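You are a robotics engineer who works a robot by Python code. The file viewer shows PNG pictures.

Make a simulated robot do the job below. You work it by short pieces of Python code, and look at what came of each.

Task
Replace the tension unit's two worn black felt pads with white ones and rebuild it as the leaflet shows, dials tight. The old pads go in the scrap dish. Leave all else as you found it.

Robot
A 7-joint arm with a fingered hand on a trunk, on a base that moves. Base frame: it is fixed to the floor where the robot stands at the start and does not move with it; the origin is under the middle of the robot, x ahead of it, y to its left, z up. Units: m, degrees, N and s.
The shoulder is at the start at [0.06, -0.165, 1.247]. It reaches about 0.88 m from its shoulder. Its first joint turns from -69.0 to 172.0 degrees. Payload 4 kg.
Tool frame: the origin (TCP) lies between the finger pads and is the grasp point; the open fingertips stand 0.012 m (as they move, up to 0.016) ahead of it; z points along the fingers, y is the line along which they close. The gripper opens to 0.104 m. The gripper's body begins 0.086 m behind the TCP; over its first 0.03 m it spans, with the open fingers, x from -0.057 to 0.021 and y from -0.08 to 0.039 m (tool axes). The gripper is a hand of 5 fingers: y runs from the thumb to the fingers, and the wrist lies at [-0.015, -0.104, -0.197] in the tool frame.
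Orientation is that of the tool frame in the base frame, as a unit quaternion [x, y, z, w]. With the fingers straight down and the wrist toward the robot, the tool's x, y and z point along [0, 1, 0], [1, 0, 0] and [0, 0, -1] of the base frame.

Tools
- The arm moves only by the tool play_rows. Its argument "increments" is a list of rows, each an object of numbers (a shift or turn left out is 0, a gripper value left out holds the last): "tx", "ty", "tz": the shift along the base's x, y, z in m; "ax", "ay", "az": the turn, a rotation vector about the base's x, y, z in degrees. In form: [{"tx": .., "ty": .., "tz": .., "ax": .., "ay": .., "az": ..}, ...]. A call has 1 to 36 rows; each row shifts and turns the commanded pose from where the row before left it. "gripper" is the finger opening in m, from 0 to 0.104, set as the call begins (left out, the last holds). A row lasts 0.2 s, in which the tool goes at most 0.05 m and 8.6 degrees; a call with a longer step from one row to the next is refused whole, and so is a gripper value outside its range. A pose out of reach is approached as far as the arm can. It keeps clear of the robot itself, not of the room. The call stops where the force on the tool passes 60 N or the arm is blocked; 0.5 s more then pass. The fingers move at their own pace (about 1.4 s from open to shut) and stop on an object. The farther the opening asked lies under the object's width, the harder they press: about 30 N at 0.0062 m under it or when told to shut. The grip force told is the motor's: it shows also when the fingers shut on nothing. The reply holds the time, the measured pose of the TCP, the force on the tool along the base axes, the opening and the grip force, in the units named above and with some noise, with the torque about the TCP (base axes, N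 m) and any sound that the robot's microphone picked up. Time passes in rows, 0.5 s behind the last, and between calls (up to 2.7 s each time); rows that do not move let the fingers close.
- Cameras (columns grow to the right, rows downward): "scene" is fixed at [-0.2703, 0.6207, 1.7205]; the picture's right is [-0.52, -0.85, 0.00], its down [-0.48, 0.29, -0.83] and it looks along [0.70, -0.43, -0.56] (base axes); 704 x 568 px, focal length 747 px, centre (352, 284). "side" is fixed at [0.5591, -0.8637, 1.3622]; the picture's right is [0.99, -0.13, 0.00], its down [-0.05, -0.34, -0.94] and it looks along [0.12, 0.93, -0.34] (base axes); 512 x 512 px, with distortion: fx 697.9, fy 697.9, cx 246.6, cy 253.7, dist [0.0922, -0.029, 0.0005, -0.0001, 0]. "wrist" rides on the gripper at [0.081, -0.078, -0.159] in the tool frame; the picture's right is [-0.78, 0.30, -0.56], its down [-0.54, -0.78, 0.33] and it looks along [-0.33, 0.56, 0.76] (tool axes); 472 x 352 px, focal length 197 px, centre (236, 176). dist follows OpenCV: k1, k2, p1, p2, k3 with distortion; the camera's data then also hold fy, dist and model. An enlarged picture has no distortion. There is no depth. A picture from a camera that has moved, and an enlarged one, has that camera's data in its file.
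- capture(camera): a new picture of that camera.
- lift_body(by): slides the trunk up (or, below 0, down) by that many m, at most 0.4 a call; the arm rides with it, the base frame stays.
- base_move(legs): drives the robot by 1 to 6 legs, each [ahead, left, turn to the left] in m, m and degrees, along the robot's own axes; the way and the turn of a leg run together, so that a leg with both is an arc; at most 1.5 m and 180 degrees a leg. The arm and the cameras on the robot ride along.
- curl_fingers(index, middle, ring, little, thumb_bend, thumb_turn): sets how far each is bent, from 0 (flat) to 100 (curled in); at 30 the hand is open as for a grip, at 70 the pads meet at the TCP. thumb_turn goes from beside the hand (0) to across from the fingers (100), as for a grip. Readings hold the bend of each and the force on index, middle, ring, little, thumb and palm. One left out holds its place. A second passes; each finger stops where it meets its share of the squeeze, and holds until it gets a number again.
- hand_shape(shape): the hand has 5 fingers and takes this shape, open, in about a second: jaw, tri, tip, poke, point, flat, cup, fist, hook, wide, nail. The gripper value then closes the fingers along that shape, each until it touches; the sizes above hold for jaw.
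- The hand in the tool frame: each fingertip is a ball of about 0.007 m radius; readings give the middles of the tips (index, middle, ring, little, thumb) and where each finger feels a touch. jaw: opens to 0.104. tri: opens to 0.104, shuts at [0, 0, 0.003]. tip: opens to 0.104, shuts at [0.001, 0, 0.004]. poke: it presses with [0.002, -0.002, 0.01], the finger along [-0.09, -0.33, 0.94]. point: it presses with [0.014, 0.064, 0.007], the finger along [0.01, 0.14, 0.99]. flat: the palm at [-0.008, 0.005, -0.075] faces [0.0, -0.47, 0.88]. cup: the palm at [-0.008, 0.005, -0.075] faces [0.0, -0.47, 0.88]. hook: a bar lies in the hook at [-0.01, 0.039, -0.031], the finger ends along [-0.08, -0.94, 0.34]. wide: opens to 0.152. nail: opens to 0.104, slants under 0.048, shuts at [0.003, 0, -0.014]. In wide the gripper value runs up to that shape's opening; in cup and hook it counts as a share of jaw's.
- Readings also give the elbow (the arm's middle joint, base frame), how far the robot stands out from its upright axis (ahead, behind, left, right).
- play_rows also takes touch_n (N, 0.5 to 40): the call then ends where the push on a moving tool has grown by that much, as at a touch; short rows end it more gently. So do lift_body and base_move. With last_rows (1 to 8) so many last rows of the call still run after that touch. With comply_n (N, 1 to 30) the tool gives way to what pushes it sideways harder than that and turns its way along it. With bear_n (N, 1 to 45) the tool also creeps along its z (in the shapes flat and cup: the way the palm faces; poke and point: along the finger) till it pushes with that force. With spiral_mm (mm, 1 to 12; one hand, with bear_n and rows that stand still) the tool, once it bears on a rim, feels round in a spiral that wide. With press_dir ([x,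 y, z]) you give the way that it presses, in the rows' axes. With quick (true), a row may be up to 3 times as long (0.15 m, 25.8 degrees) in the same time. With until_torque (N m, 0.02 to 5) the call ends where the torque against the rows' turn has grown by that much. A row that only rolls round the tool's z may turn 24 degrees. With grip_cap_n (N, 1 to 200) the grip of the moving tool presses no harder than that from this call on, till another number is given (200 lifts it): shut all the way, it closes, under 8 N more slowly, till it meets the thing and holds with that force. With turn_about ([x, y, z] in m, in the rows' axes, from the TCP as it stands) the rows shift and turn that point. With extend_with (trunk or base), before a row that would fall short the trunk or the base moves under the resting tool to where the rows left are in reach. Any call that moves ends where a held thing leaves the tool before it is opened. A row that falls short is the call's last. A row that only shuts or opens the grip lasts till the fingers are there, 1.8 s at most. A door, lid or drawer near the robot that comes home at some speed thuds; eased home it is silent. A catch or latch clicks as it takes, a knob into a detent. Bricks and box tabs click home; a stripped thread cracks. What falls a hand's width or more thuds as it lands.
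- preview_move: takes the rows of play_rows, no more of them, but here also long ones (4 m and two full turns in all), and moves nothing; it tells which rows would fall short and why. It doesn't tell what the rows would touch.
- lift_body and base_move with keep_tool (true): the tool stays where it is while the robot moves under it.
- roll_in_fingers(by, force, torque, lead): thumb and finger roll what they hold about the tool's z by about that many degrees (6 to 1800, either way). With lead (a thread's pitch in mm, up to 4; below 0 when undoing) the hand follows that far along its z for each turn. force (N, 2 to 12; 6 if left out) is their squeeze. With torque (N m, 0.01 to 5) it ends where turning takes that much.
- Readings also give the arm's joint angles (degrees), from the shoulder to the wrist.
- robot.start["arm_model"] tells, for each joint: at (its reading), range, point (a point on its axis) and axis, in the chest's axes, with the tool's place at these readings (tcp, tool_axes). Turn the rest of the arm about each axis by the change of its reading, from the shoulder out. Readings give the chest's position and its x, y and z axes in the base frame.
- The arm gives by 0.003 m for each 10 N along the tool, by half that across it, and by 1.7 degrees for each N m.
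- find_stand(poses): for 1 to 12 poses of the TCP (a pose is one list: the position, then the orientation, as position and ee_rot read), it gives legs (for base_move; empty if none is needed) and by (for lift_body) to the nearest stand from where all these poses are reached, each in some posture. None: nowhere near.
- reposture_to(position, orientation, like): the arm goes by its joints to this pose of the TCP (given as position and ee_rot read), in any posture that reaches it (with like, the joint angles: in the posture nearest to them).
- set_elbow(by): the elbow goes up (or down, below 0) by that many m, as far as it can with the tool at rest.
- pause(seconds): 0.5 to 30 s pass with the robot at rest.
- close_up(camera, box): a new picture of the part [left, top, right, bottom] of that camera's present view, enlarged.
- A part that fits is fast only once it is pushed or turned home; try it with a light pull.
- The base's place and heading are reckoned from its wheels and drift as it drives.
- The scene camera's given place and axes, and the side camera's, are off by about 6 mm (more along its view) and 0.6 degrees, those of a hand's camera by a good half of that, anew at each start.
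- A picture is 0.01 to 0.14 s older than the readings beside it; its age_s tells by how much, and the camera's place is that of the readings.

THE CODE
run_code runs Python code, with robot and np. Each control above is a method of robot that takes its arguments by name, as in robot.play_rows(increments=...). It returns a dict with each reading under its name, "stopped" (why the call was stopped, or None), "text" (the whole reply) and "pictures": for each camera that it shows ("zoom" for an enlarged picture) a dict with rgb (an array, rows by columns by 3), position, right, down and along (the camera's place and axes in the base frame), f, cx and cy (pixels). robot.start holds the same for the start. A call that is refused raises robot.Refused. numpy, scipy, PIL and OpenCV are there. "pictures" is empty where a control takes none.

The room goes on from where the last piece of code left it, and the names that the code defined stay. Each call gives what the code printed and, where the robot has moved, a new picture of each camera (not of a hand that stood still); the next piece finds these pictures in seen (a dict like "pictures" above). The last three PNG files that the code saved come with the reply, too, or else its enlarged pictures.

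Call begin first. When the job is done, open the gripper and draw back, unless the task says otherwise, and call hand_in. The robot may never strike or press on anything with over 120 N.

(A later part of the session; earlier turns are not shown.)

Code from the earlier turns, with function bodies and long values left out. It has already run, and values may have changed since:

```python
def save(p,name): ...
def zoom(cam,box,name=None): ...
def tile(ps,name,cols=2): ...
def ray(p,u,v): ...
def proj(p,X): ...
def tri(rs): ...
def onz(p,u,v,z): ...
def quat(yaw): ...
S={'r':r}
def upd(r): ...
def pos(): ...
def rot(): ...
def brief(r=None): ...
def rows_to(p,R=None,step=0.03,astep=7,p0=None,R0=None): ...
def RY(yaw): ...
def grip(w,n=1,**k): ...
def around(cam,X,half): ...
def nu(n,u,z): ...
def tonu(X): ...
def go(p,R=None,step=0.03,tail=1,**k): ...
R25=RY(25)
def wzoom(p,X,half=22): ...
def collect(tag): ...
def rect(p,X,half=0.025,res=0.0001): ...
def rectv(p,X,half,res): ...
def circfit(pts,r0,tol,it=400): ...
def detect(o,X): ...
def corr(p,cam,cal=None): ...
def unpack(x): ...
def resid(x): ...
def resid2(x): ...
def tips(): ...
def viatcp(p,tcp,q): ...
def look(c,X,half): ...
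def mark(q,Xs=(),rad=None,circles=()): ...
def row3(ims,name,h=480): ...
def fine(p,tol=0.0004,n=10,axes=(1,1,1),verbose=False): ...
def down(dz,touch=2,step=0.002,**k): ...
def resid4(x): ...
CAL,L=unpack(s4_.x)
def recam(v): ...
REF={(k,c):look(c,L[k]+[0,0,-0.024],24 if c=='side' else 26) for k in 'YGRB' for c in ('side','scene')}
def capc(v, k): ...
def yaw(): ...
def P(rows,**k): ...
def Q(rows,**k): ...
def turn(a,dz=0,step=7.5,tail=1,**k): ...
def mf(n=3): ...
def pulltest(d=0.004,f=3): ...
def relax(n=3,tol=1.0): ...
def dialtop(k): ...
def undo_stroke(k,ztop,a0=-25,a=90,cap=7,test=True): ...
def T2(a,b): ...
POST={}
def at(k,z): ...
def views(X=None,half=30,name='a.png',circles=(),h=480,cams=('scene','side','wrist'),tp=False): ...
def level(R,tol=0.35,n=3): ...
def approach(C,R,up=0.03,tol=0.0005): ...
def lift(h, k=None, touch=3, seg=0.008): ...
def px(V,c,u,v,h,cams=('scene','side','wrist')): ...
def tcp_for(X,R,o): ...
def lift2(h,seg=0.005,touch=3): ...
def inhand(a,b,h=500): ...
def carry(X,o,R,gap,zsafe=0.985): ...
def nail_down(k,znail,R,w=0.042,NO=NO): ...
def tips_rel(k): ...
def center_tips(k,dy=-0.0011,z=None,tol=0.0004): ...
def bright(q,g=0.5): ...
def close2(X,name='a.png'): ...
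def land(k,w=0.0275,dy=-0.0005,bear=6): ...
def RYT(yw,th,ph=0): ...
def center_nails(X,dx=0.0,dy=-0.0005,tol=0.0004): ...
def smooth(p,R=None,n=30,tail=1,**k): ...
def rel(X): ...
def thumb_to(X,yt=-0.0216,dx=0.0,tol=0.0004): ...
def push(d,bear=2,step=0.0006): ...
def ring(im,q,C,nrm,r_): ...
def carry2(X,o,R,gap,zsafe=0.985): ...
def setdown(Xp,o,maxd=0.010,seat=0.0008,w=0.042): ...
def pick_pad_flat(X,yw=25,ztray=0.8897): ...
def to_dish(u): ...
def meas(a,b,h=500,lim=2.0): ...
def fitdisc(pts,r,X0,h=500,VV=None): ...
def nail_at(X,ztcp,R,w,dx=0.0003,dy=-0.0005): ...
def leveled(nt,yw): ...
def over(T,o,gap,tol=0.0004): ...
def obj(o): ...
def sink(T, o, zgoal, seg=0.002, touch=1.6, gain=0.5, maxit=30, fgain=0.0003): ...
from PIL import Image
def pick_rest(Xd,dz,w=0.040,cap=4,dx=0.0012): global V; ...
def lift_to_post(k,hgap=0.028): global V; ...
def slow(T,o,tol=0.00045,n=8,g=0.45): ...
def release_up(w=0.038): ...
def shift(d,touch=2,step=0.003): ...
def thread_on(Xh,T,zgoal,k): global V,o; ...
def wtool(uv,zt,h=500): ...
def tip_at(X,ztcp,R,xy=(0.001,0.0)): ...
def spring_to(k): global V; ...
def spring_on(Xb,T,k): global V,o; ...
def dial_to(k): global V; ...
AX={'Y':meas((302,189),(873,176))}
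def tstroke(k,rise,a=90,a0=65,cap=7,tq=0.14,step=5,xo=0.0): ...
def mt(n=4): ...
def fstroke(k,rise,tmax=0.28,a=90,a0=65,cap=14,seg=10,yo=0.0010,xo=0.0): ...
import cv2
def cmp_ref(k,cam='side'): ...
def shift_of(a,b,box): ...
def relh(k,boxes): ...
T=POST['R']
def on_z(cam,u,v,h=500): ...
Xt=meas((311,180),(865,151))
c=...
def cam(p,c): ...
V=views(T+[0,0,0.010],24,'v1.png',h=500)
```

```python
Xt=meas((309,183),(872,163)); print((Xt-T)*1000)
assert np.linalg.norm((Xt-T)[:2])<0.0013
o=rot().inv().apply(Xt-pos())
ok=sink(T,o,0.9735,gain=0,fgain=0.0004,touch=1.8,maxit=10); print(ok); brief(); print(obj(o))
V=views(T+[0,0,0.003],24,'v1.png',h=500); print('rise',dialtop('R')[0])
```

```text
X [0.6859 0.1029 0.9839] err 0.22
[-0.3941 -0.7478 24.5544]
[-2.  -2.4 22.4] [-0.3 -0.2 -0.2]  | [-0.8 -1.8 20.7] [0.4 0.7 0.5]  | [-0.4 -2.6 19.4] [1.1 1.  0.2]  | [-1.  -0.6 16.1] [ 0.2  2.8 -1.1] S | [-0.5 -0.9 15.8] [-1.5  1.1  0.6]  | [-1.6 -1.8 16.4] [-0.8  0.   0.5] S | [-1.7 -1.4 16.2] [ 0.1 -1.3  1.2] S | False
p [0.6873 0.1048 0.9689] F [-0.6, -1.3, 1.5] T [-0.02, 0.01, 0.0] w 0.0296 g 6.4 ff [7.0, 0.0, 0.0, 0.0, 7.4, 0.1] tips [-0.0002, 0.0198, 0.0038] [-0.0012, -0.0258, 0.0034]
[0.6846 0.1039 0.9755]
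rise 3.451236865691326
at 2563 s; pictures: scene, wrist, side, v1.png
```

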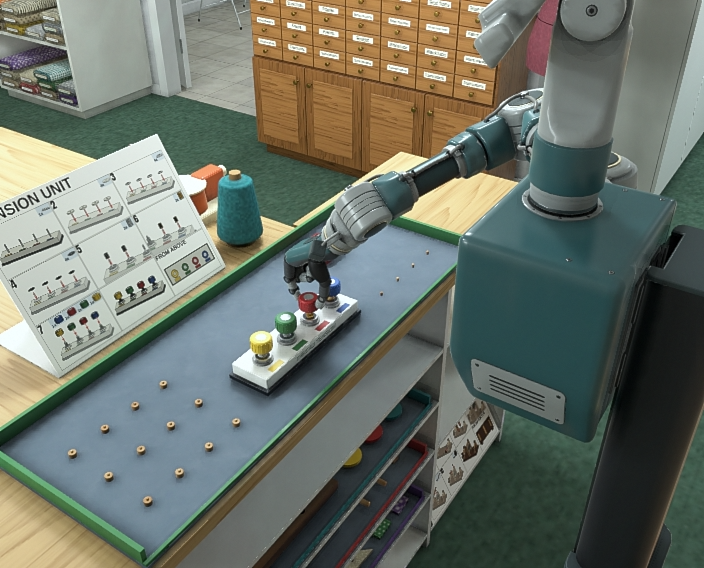

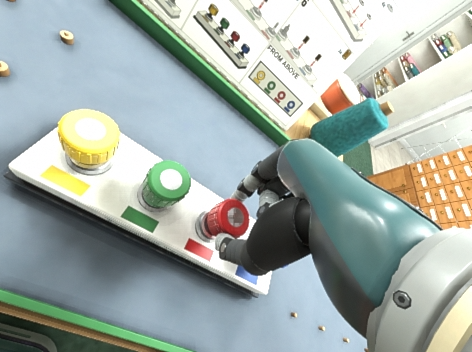

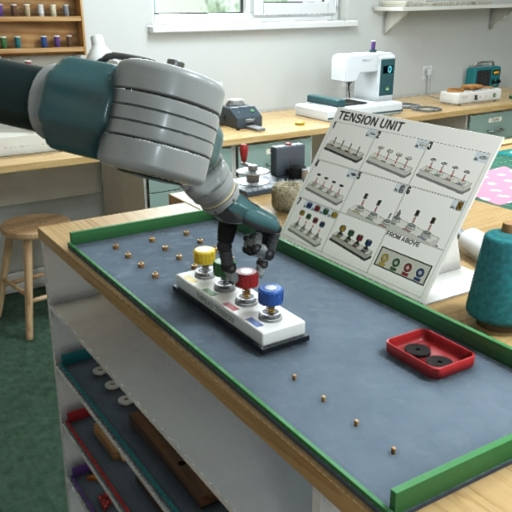

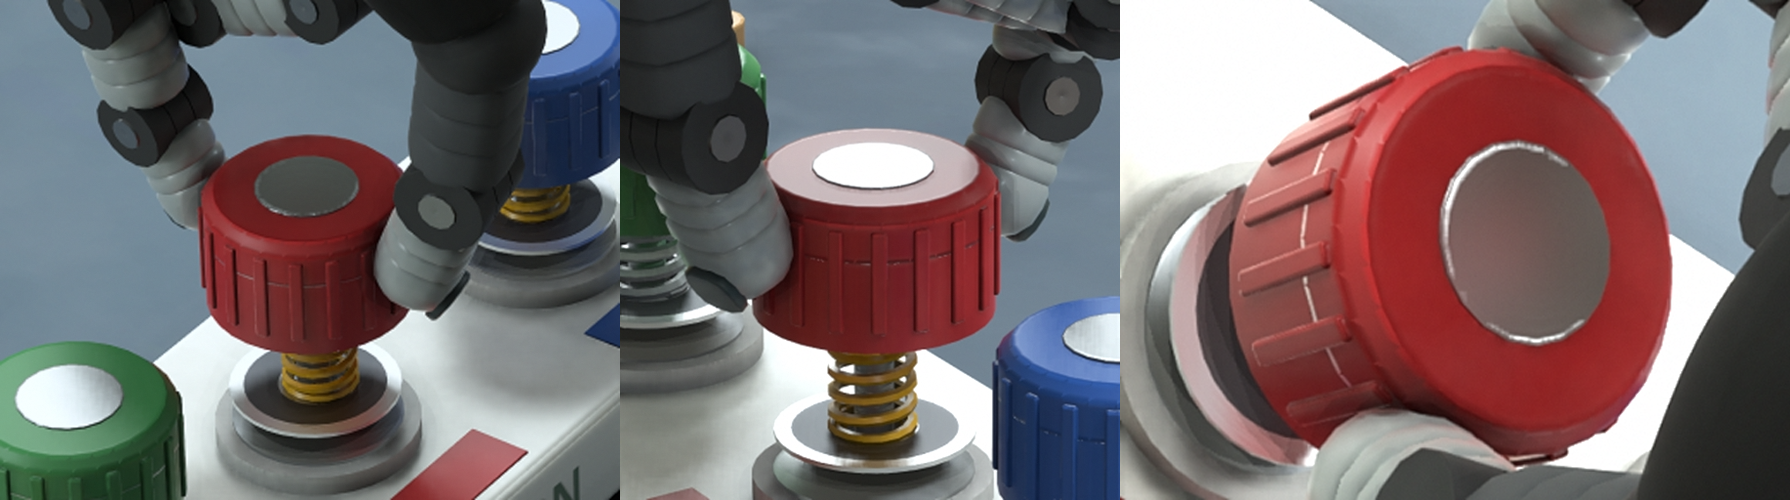

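```python
AX['R']=meas((307,185),(873,165)); print((AX['R']-T)*1000)
h0=dialtop('R')[0]
for i in range(2):
    r=P([{'az':-5,'tz':-0.00002}]*5+[{}]*2); print(round(yaw()),r['position'],r.get('mean force'),r['torque'],r.get('sound'))
grip(0.047,2)
C=np.r_[AX['R'][:2],0.9675]; go(C,RY(25)); h,v=dialtop('R'); print('rise',h0,h); rise=h
for i in range(2):
    t,st,f=tstroke('R',rise); rise-=t/360
    if st or f>4.5: break
go(pos(),RY(25)); h,v=dialtop('R'); print('rise',h,'expected',rise); rise=h
V=views(T+[0,0,0.003],24,'v1.png',h=450)
```

```text
X [0.6861 0.1036 0.9751] err 0.16
[-0.1821 -0.0642 15.7986]
0 [0.6889, 0.1052, 0.9675] [1.55, -1.3, 1.24] [0.02, 0.03, 0.07] None
-25 [0.6886, 0.1047, 0.9674] [2.15, -3.01, 0.72] [-0.05, -0.02, 0.05] None
rise 3.4555357296727793 3.3833494388454866
R turned 90 T 0.05 0.05 F0 [ 0.2  0.  -0.1] F1 [-1.1 -1.1 -0.2] w 0.0295  
R turned 90 T 0.02 0.05 F0 [ 0.5 -0.4  0. ] F1 [ 1.7  3.1 -0.2] w 0.0311  
rise 2.916362305280686 expected 2.883289266755164
at 2599 s; pictures: scene, wrist, side, v1.png
```

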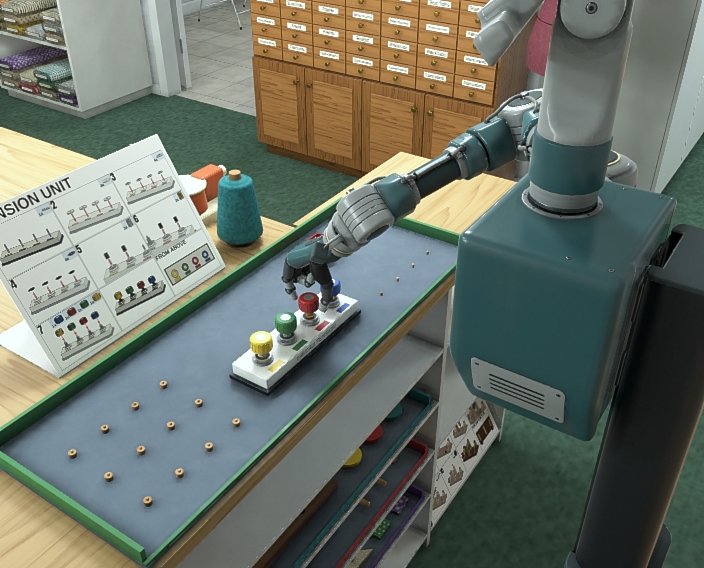

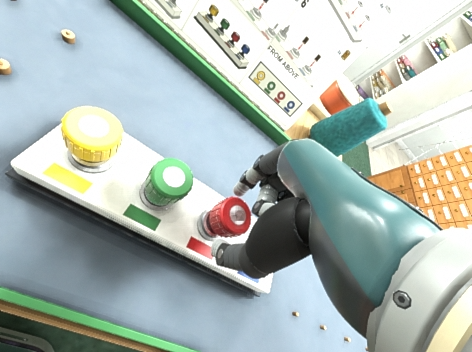

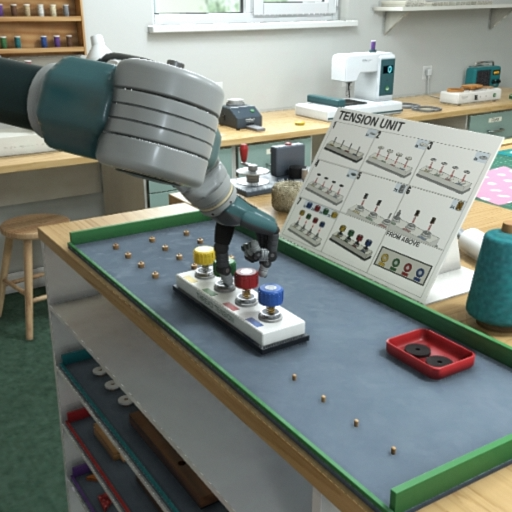

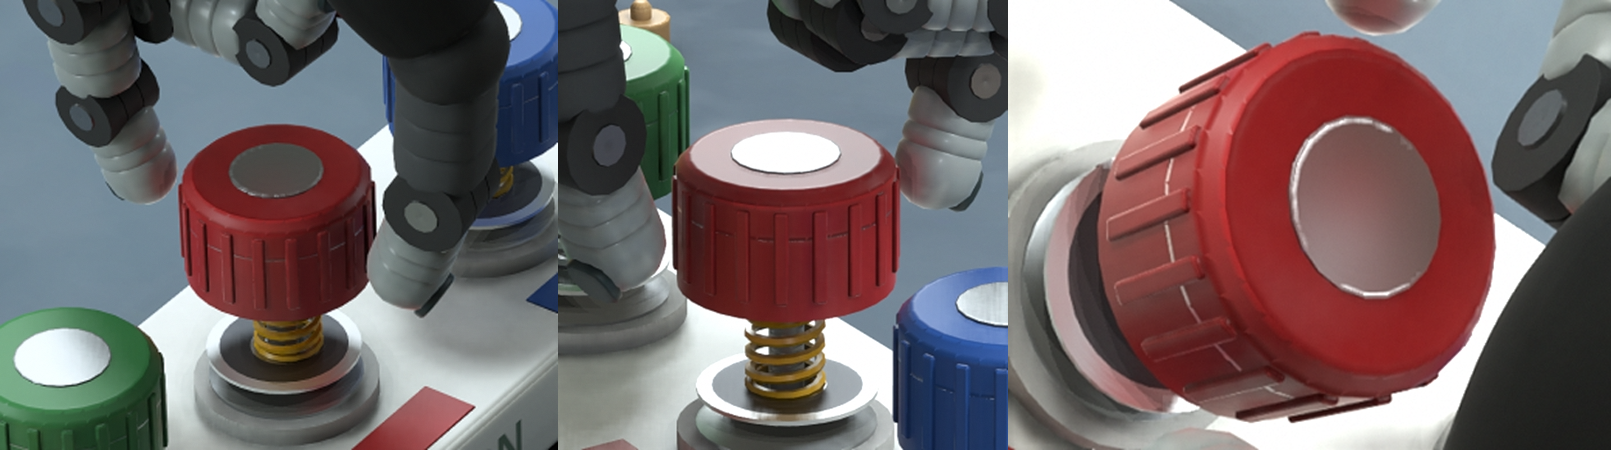

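```python
for i in range(11):
    t,st,f=tstroke('R',rise); rise-=t/360
    if st or f>5: break
go(pos(),RY(25)); h,v=dialtop('R'); print('rise',h,'expected',rise); rise=h
q0,q1,a,b=cmp_ref('R')
```

```text
R turned 90 T 0.03 0.0 F0 [ 2.2 -1.   0.1] F1 [ 0.2  1.9 -0.1] w 0.0294  
R turned 89 T -0.01 0.02 F0 [ 1.3 -0.2 -0.1] F1 [-0.7  0.5 -0.9] w 0.0324  
R turned 90 T 0.04 0.02 F0 [ 1.7  0.4 -0. ] F1 [-0.1  1.6 -0.2] w 0.0288  
R turned 90 T 0.02 0.03 F0 [ 2.3 -0.1 -0.1] F1 [0.  2.  0.1] w 0.0297  
R turned 90 T 0.05 0.04 F0 [2.7 0.3 0.1] F1 [1.6 2.7 0.1] w 0.0271  
R turned 90 T 0.0 0.03 F0 [-0.3  0.2 -0.2] F1 [-3.   0.7 -0.2] w 0.0308  
R turned 90 T 0.02 0.01 F0 [ 0.5  0.3 -0.1] F1 [-1.3 -0.4 -0.3] w 0.0278  
R turned 90 T 0.02 0.0 F0 [ 1.6 -0.1  0.1] F1 [ 2.2  2.4 -0.9] w 0.0294  
R turned 90 T 0.03 0.04 F0 [ 1.  -0.6 -0.2] F1 [2.3 2.9 0.3] w 0.0279  
R turned 90 T 0.05 0.04 F0 [ 0.5  0.5 -0.5] F1 [ 2.7  2.4 -0.3] w 0.0301  
R turned 90 T 0.04 0.11 F0 [1.9 0.2 0.2] F1 [ 1.8  2.9 -0.1] w 0.0289  
rise 0.14047080821437322 expected 0.16751049485548383
(512, 512, 3) (512, 512, 3) 251.5 251.5 -109.6 -109.6
at 2746 s; pictures: scene, wrist, side, v0.png
```

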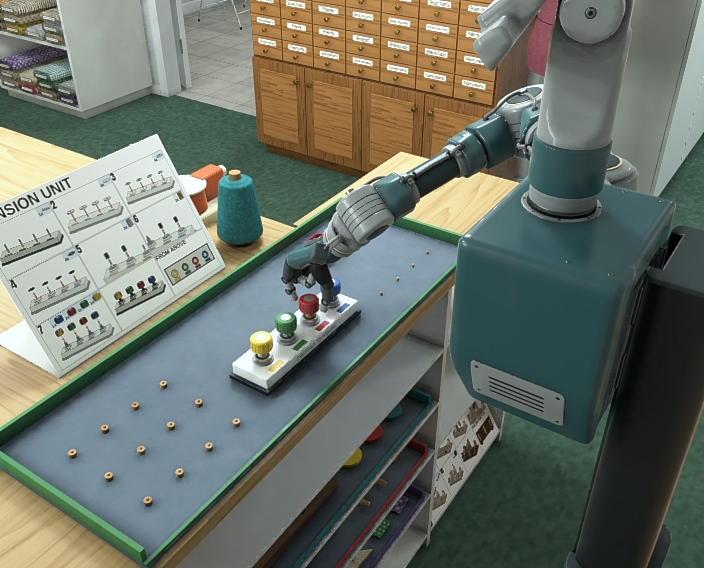

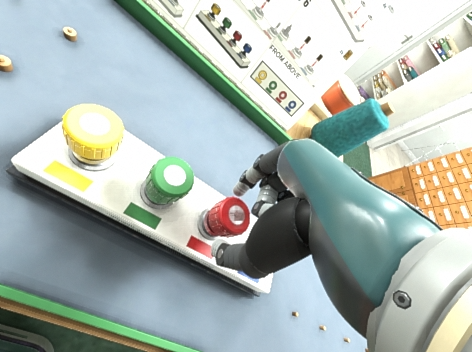

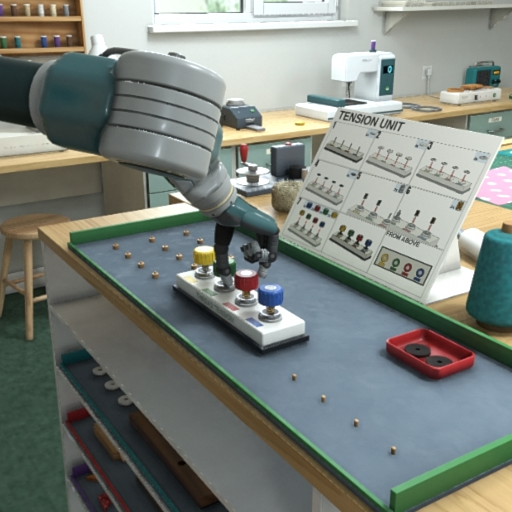

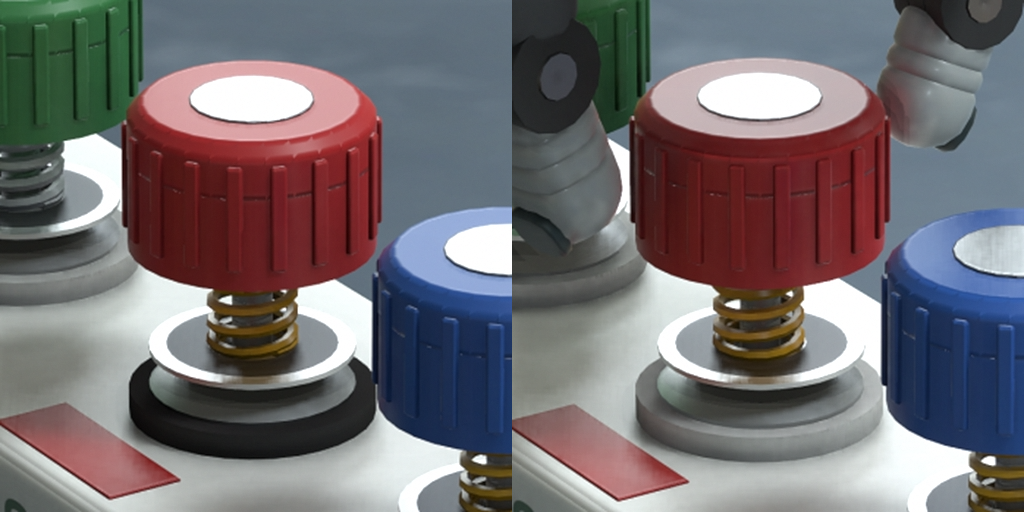

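```python
BR=[('dial cap',(182,68,322,130)),('sticker',(10,395,190,503)),('blue',(385,200,500,290))]
relh('R',BR)
for i in range(2):
    t,done=fstroke('R',0.1,seg=10,xo=-0.0005,cap=15,tmax=0.27)
    if done: break
go(pos(),RY(25)); print(t,done); relh('R',BR)
```

```text
(512, 512, 3) (512, 512, 3) 251.5 251.5 -109.6 -109.6
dial cap -0.624 -0.416 0.986
sticker -0.555 0.251 0.921
blue -0.461 0.21 0.893
F0 [ 0.3 -0.8 -0.1] T0 -0.01 w 0.0307
(10, 0.023, [1.3, -1.9, -0.2], '') (20, 0.037, [1.8, -0.3, 0.6], '') (30, 0.023, [3.0, 0.5, -1.3], '') (40, 0.023, [3.2, 0.7, 0.1], '') (50, 0.073, [4.7, 2.5, -0.5], '') (60, 0.05, [4.1, 0.0, -0.1], '') (70, 0.083, [5.0, 1.2, 0.3], '') (80, 0.07, [5.1, -0.0, -0.2], '') (90, 0.097, [6.7, 1.5, -0.1], '') [15.4, 0.0, 0.0, 0.0, 12.4, 0.1] [[-0.0011, 0.0165, 0.0042], None, None, None, [-0.0014, -0.0187, 0.002]]
F0 [-0.2 -2.4 -0.2] T0 0.03 w 0.0279
(10, 0.107, [0.4, -2.0, 2.4], '') (20, 0.143, [0.4, -0.7, 2.9], '') (30, 0.18, [-1.2, -1.4, 3.2], '') (40, 0.163, [-2.0, -1.6, 1.4], '') (50, 0.183, [-2.4, 0.1, 0.4], '') (60, 0.21, [-2.6, -0.6, 0.5], '') (70, 0.207, [0.6, 2.0, 1.0], '') (80, 0.223, [0.4, 2.5, -0.3], '') (90, 0.263, [-0.8, 2.7, -0.4], '') [16.8, 0.1, 0.1, 0.1, 13.9, 0.0] [[-0.0002, 0.0183, 0.002], None, None, None, [0.0003, -0.0175, 0.0025]]
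89.7263648750693 False
(512, 512, 3) (512, 512, 3) 251.5 251.5 -109.6 -109.6
dial cap -0.632 0.054 0.982
sticker -0.603 0.289 0.92
blue -0.426 0.243 0.872
at 2809 s; pictures: scene, wrist, side, v0.png
```

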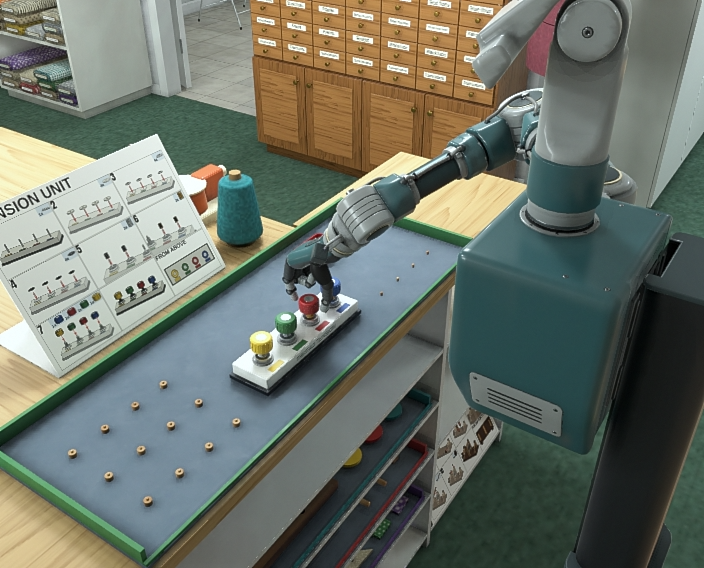

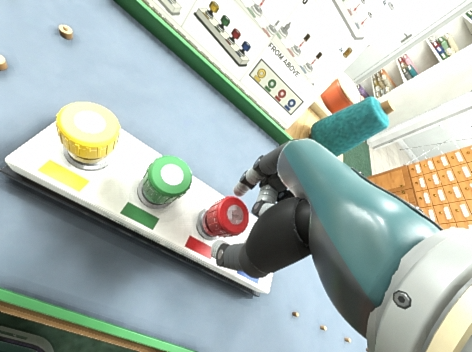

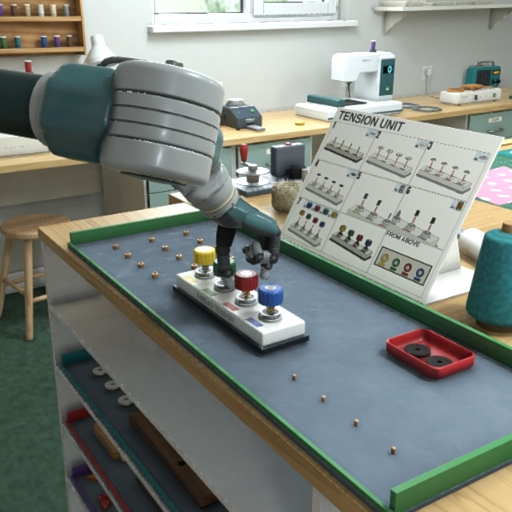

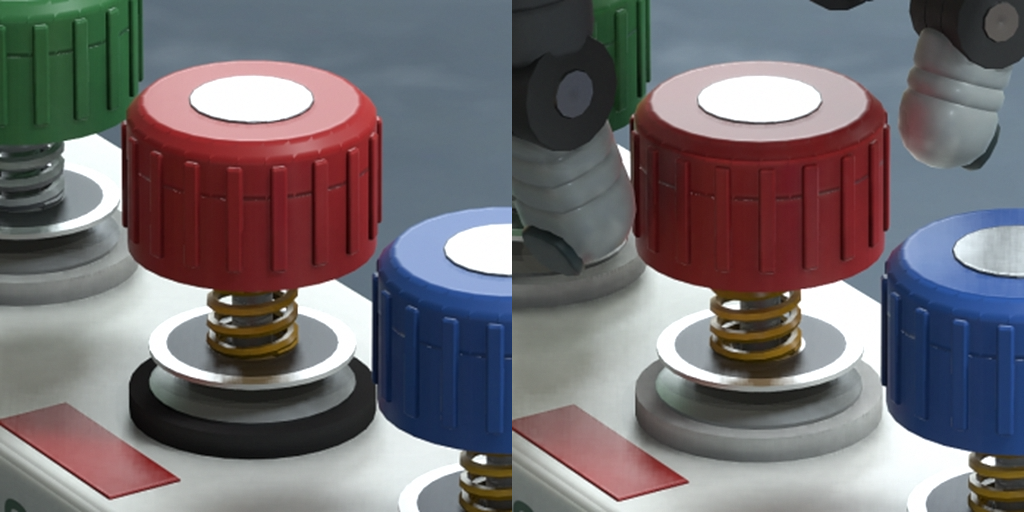

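```python
t,done=fstroke('R',0.0,seg=6,xo=-0.0004,cap=17,tmax=0.335)
go(pos(),RY(25)); print(t,done); relh('R',BR)
```

```text
F0 [-0.4  2.1  0.2] T0 -0.01 w 0.0262
(6, 0.103, [-0.1, 0.2, 4.5], '') (11, 0.273, [1.8, 2.0, 0.2], '') (17, 0.3, [-1.4, 2.3, 0.0], '') (23, 0.317, [-0.8, 2.9, 0.1], '') (29, 0.293, [-1.3, 3.1, -0.1], '') (35, 0.333, [-0.1, -1.6, 3.0], '') (41, 0.337, [-2.7, 1.0, 2.1], '') [17.4, 0.0, 0.0, 0.1, 17.0, 0.0] [[0.0, 0.0162, 0.0035], None, None, None, [0.0014, -0.0184, 0.0019]]
41.133717150888344 True
(512, 512, 3) (512, 512, 3) 251.5 251.5 -109.6 -109.6
dial cap -0.665 0.141 0.989
sticker -0.667 0.319 0.921
blue -0.503 0.273 0.864
at 2837 s; pictures: scene, wrist, side, v0.png
```

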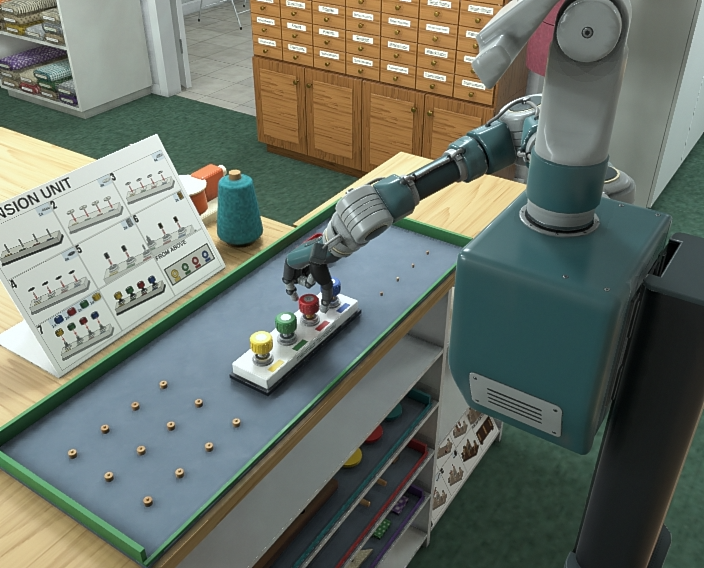

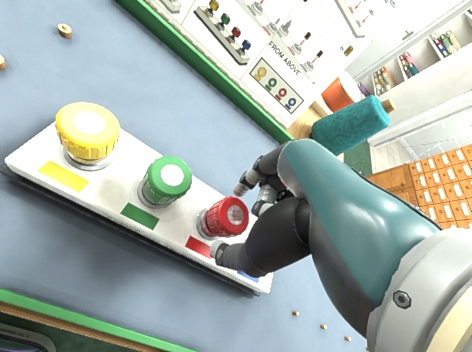

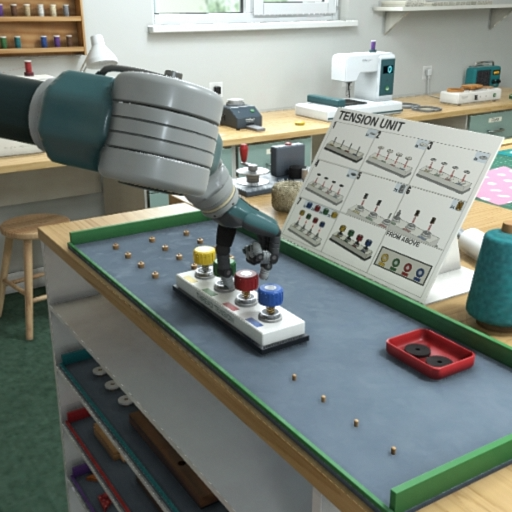

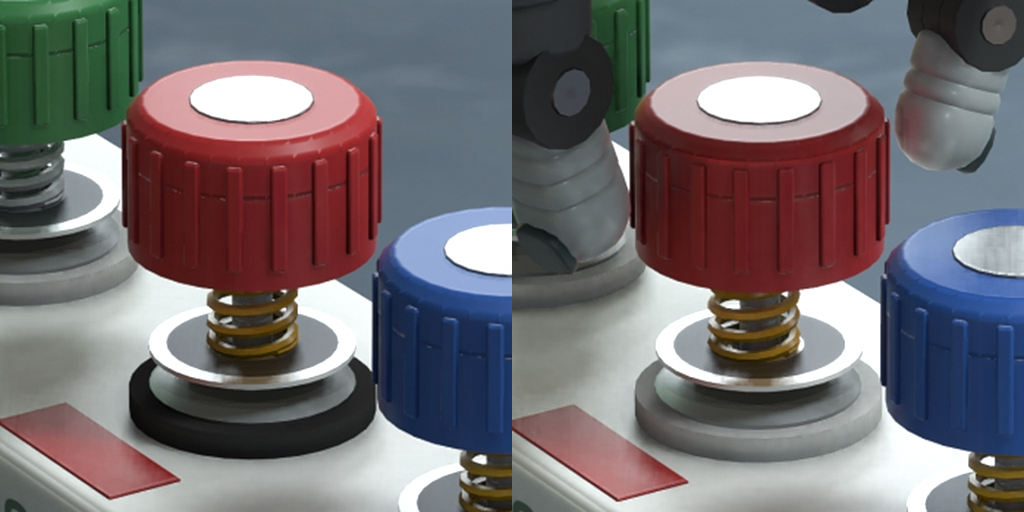

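```python
print(list(REF.keys()))
t,done=fstroke('R',0.0,seg=5,a=50,a0=55,xo=-0.0004,cap=19,tmax=0.39)
go(pos(),RY(25)); print(t,done); relh('R',BR)
```

```text
[('Y', 'side'), ('Y', 'scene'), ('G', 'side'), ('G', 'scene'), ('R', 'side'), ('R', 'scene'), ('B', 'side'), ('B', 'scene')]
F0 [ 0.3  1.1 -0. ] T0 0.0 w 0.0264
(4, 0.133, [1.0, 3.9, -0.6], '') (9, 0.323, [3.6, 3.5, -0.2], '') (14, 0.3, [-0.3, 3.4, -0.3], '') (19, 0.343, [2.9, 2.6, 0.6], '') (24, 0.287, [4.0, 2.5, 0.1], '') (29, 0.31, [6.2, 4.4, 1.1], '') [23.2, 0.0, 0.0, 0.0, 15.1, 0.1] [[-0.0001, 0.0166, 0.0044], None, None, None, [0.0, -0.0175, 0.0023]]
29.352714104947015 False
(512, 512, 3) (512, 512, 3) 251.5 251.5 -109.6 -109.6
dial cap -0.694 0.208 0.976
sticker -0.745 0.317 0.921
blue -0.584 0.303 0.875
at 2861 s; pictures: scene, wrist, side, v0.png
```

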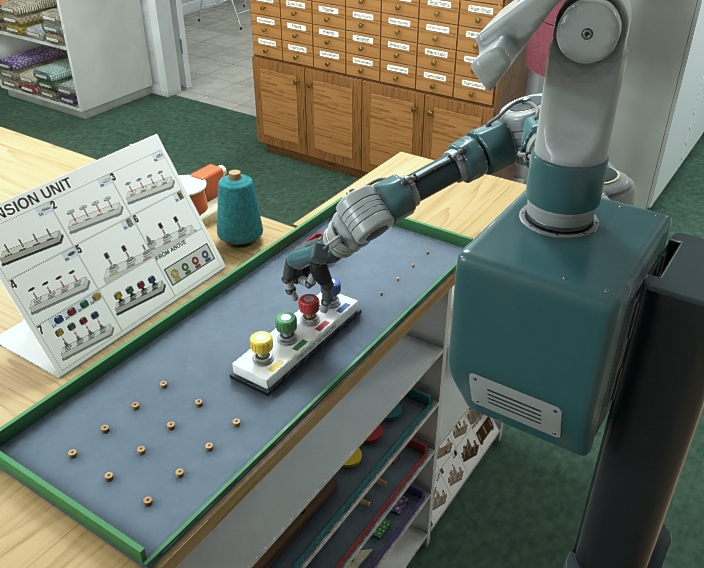

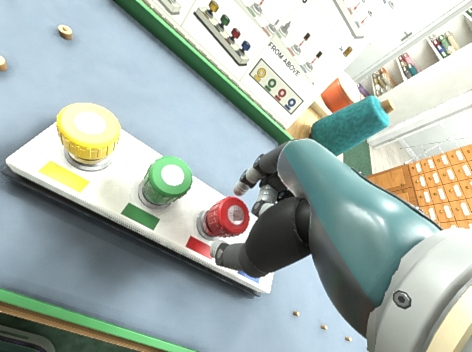

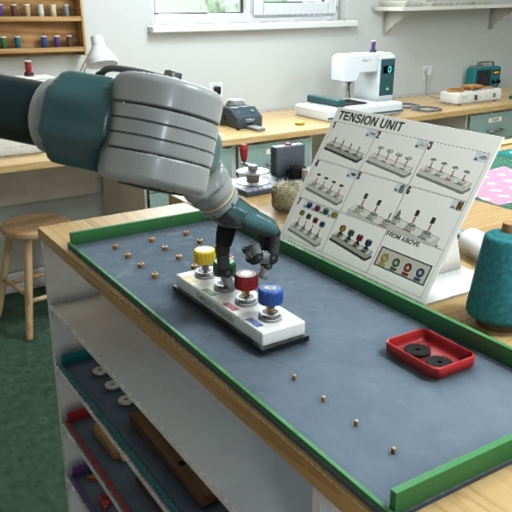

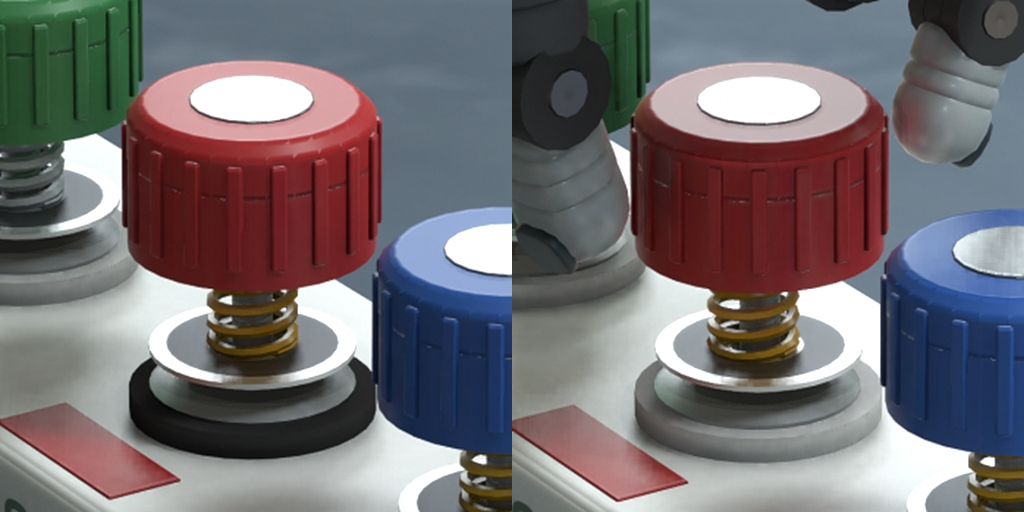

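```python
r=P([{'tz':0.004}]*6,touch_n=3); assert not r['stopped']
smooth(np.r_[pos()[:2],1.03],R25,n=6,tail=0)
smooth(nu(0.64,-0.42,1.08),R25,n=20)
def capfit(q,X):
    im=np.asarray(q['rgb']).astype(np.float32); c0=proj(q,X)
    # edge of the bright cap: strongest fall in the darkest colour channel along rays from its centre
    a=np.linspace(0,2*np.pi,120,endpoint=False); ring_=proj(q,X+0.0087*np.c_[np.cos(a),np.sin(a),0*a]); g=im.min(2); pts=[]
    from scipy.ndimage import map_coordinates,gaussian_filter1d
    for p_ in ring_:
        d=p_-c0; Ln=np.linalg.norm(d); d=d/Ln; t=np.arange(Ln-14,Ln+14,0.1)
        v=map_coordinates(g,[c0[1]+d[1]*t-0.5,c0[0]+d[0]*t-0.5],order=1); dv=gaussian_filter1d(v,8,order=1); i=dv.argmin(); pts.append(c0+d*t[i])
    pts=np.array(pts,np.float32); (cx,cy),(A,B),an=cv2.fitEllipse(pts); return np.array([cx,cy]),A,B
rows=[]
for k in 'YGRB':
    q0=REF[k,'side']; q1=look('side',L[k]+[0,0,-0.024],24); s=abs(proj(q1,L[k]+[0,0,0.001])[1]-proj(q1,L[k])[1])
    c0,A0,B0=capfit(q0,L[k]); c1,A1,B1=capfit(q1,L[k])
    print(k,((c1-c0)/s).round(3),round(A0,1),round(A1,1),round(B0,1),round(B1,1))
    rows.append(np.vstack([np.asarray(q0['rgb']),np.asarray(q1['rgb'])]).astype(np.uint8))
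Image.fromarray(np.hstack(rows)).resize((1800,900)).save('v0.png')
```

```text
Y [-0.741  0.14 ] 46.0 49.5 106.8 105.8
G [-0.761 -0.097] 41.5 51.6 116.4 110.9
R [-0.663  0.219] 46.3 46.3 122.4 122.5
B [-0.552  0.276] 50.8 50.9 128.7 128.8
at 2868 s; pictures: scene, wrist, side, v0.png
```

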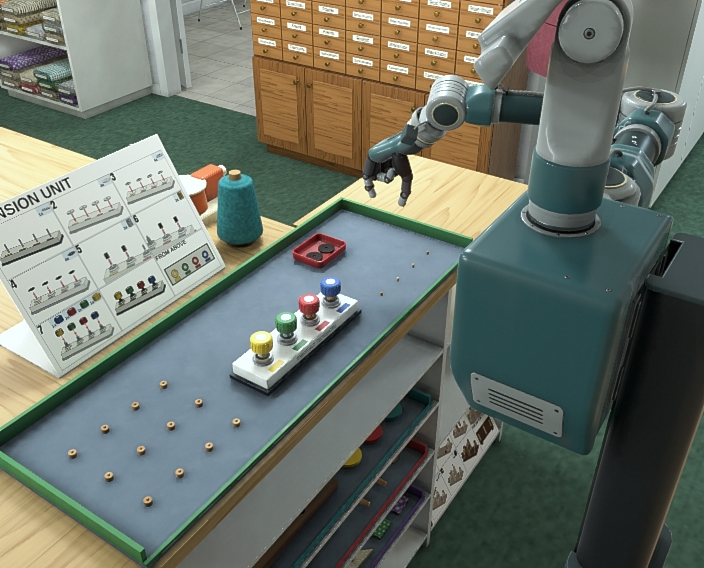

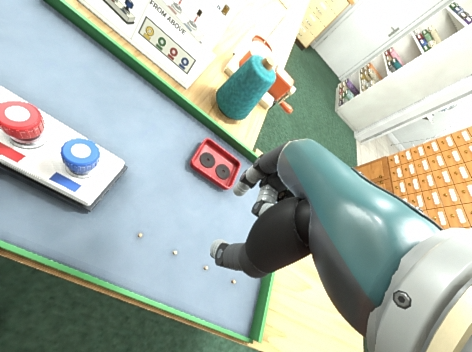

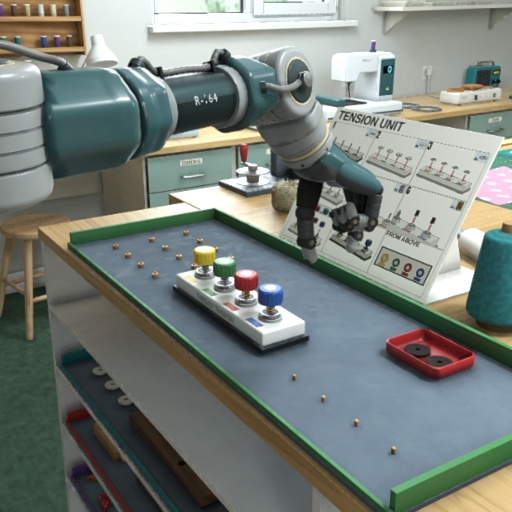

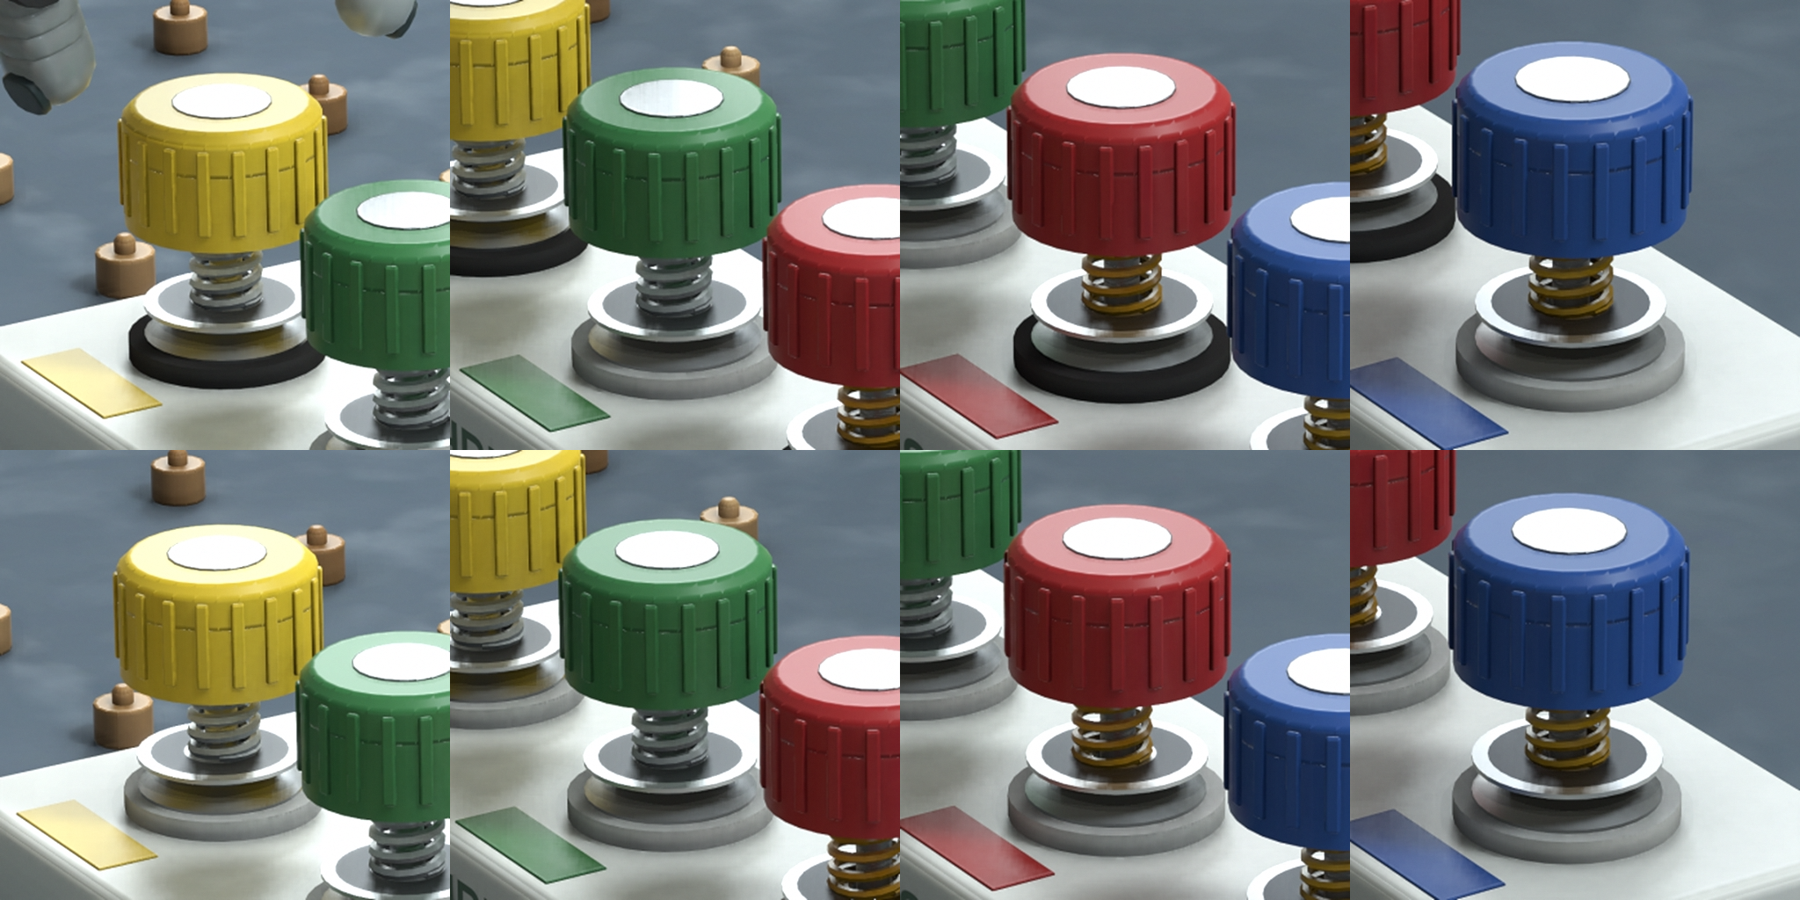

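```python
from scipy.ndimage import map_coordinates,gaussian_filter1d
def capfit2(q,X):
    im=np.asarray(q['rgb']).astype(np.float32); g=im.mean(2); c0=proj(q,X)
    for it in range(2):
        a=np.linspace(0,2*np.pi,160,endpoint=False); ring_=proj(q,X+0.0087*np.c_[np.cos(a),np.sin(a),0*a])+(c0-proj(q,X)); pts=[]
        for p_ in ring_:
            d=p_-c0; Ln=np.linalg.norm(d); d=d/Ln; w=9 if it==0 else 5; t=np.arange(Ln-w,Ln+w,0.05)
            v=map_coordinates(g,[c0[1]+d[1]*t-0.5,c0[0]+d[0]*t-0.5],order=1,mode='nearest'); dv=gaussian_filter1d(v,12,order=1,mode='nearest'); pts.append(c0+d*t[dv.argmin()])
        (cx,cy),(A,B),an=cv2.fitEllipse(np.array(pts,np.float32)); c0=np.array([cx,cy])
    return c0,A,B
for cn in ('side','scene'):
    for k in 'YGRB':
        q0=REF[k,cn]; out=[]
        for rep in range(2):
            q1=look(cn,L[k]+[0,0,-0.024],24); s=abs(proj(q1,L[k]+[0,0,0.001])[1]-proj(q1,L[k])[1])
            c0,A0,B0=capfit2(q0,L[k]); c1,A1,B1=capfit2(q1,L[k]); out.append(((c1-proj(q1,L[k]))-(c0-proj(q0,L[k])))/s)
        print(cn,k,np.round(out,3).tolist(),round(A0,1),round(A1,1),round(B0,1),round(B1,1))
```

```text
side Y [[-0.876, 0.326], [-0.876, 0.329]] 38.8 38.6 110.9 110.9
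side G [[-0.79, 0.26], [-0.788, 0.26]] 41.5 42.2 116.4 116.5
side R [[-0.661, 0.221], [-0.661, 0.221]] 46.3 46.3 122.3 122.4
side B [[-0.551, 0.278], [-0.551, 0.279]] 50.8 50.9 128.7 128.8
scene Y [[1.319, 0.309], [1.318, 0.308]] 70.4 76.8 115.7 126.4
scene G [[0.732, 0.174], [0.732, 0.174]] 65.0 72.2 108.4 122.1
scene R [[1.125, 0.17], [1.127, 0.17]] 62.5 67.2 108.4 116.5
scene B [[0.992, 0.193], [0.992, 0.193]] 58.0 63.3 103.8 113.5
at 2868 s; pictures: 3552_zoom.png, 3553_zoom.png, 3554_zoom.png
```

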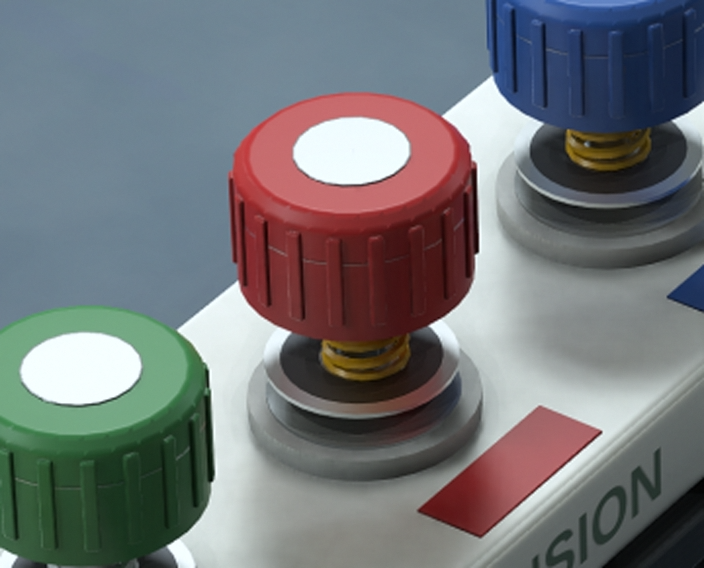

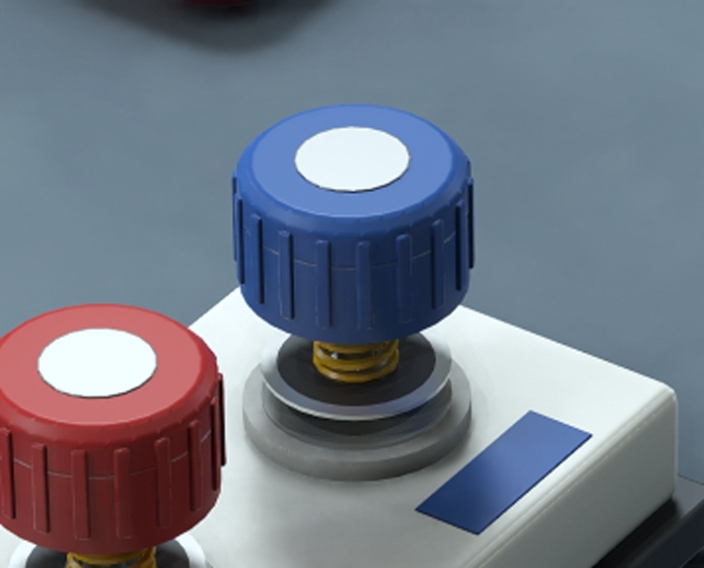

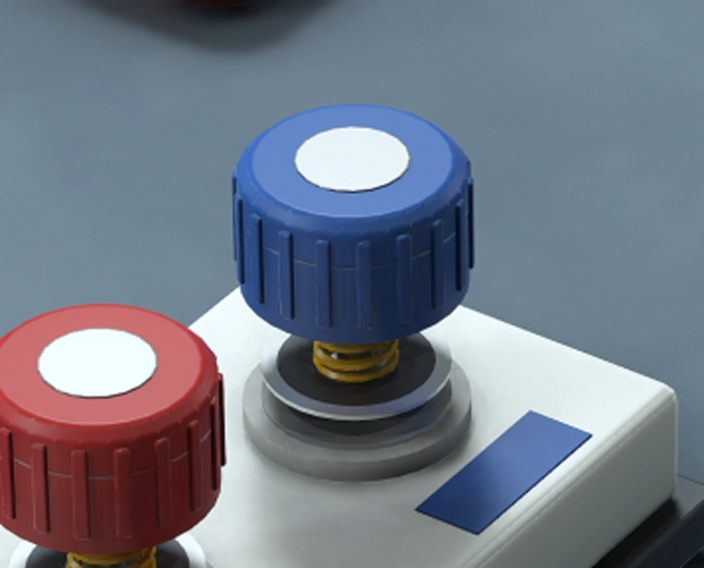

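```python
r=robot.pause(seconds=0.5)
print(r['text'])
from PIL import Image
a=robot.capture(camera='scene'); b=robot.capture(camera='side'); c=robot.capture(camera='wrist')
Image.fromarray(a['pictures']['scene']['rgb']).save('f_scene.png')
Image.fromarray(b['pictures']['side']['rgb']).save('f_side.png')
Image.fromarray(c['pictures']['wrist']['rgb']).save('f_wrist.png')
print(AX)
```

```text
time_s: 2868.8
position: [0.7577, -0.1108, 1.0809]
ee_rot: [0.536, 0.844, 0.0, -0.002]
contact_force: [-0.1, 0.1, 0.1]
mean force: [0.02, 0.03, 0.15]
torque: [0.02, -0.02, 0.0]
width: 0.0476
grip_force: 0.1
shape: tip
bend: [52.0, 93.0, 95.0, 96.0, 52.0, 100.0]
finger forces: [0.1, 0.0, 0.0, 0.0, 0.1, 0.0]
fingertips: [[-0.0003, 0.0312, 0.0037], [-0.0087, -0.0048, -0.0473], [-0.0255, -0.007, -0.055], [-0.0366, -0.0083, -0.0622], [0.0007, -0.0322, 0.0032]]
joint angles: [92.0, 89.5, -91.5, 110.5, 76.0, -56.0, 23.7]
elbow: [0.4266, -0.3764, 1.2773]
trunk travel left (down, up): [-0.772, 0.138]
robot x, y, heading: [0.1479, 0.0574, 23.8]
stands out: [0.547, 0.24, 0.24, 0.572]
chest position: [0.1508, 0.0495, 1.2765]
chest axes: [[0.9162, 0.4007, -0.0014], [-0.4006, 0.9162, 0.004], [0.0029, -0.0031, 1.0]]
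{'Y': array([0.6336, 0.2243, 0.9745]), 'R': array([0.6861, 0.1036, 0.9751])}
at 2869 s; pictures: scene, wrist, side, f_scene.png, f_side.png, f_wrist.png
```

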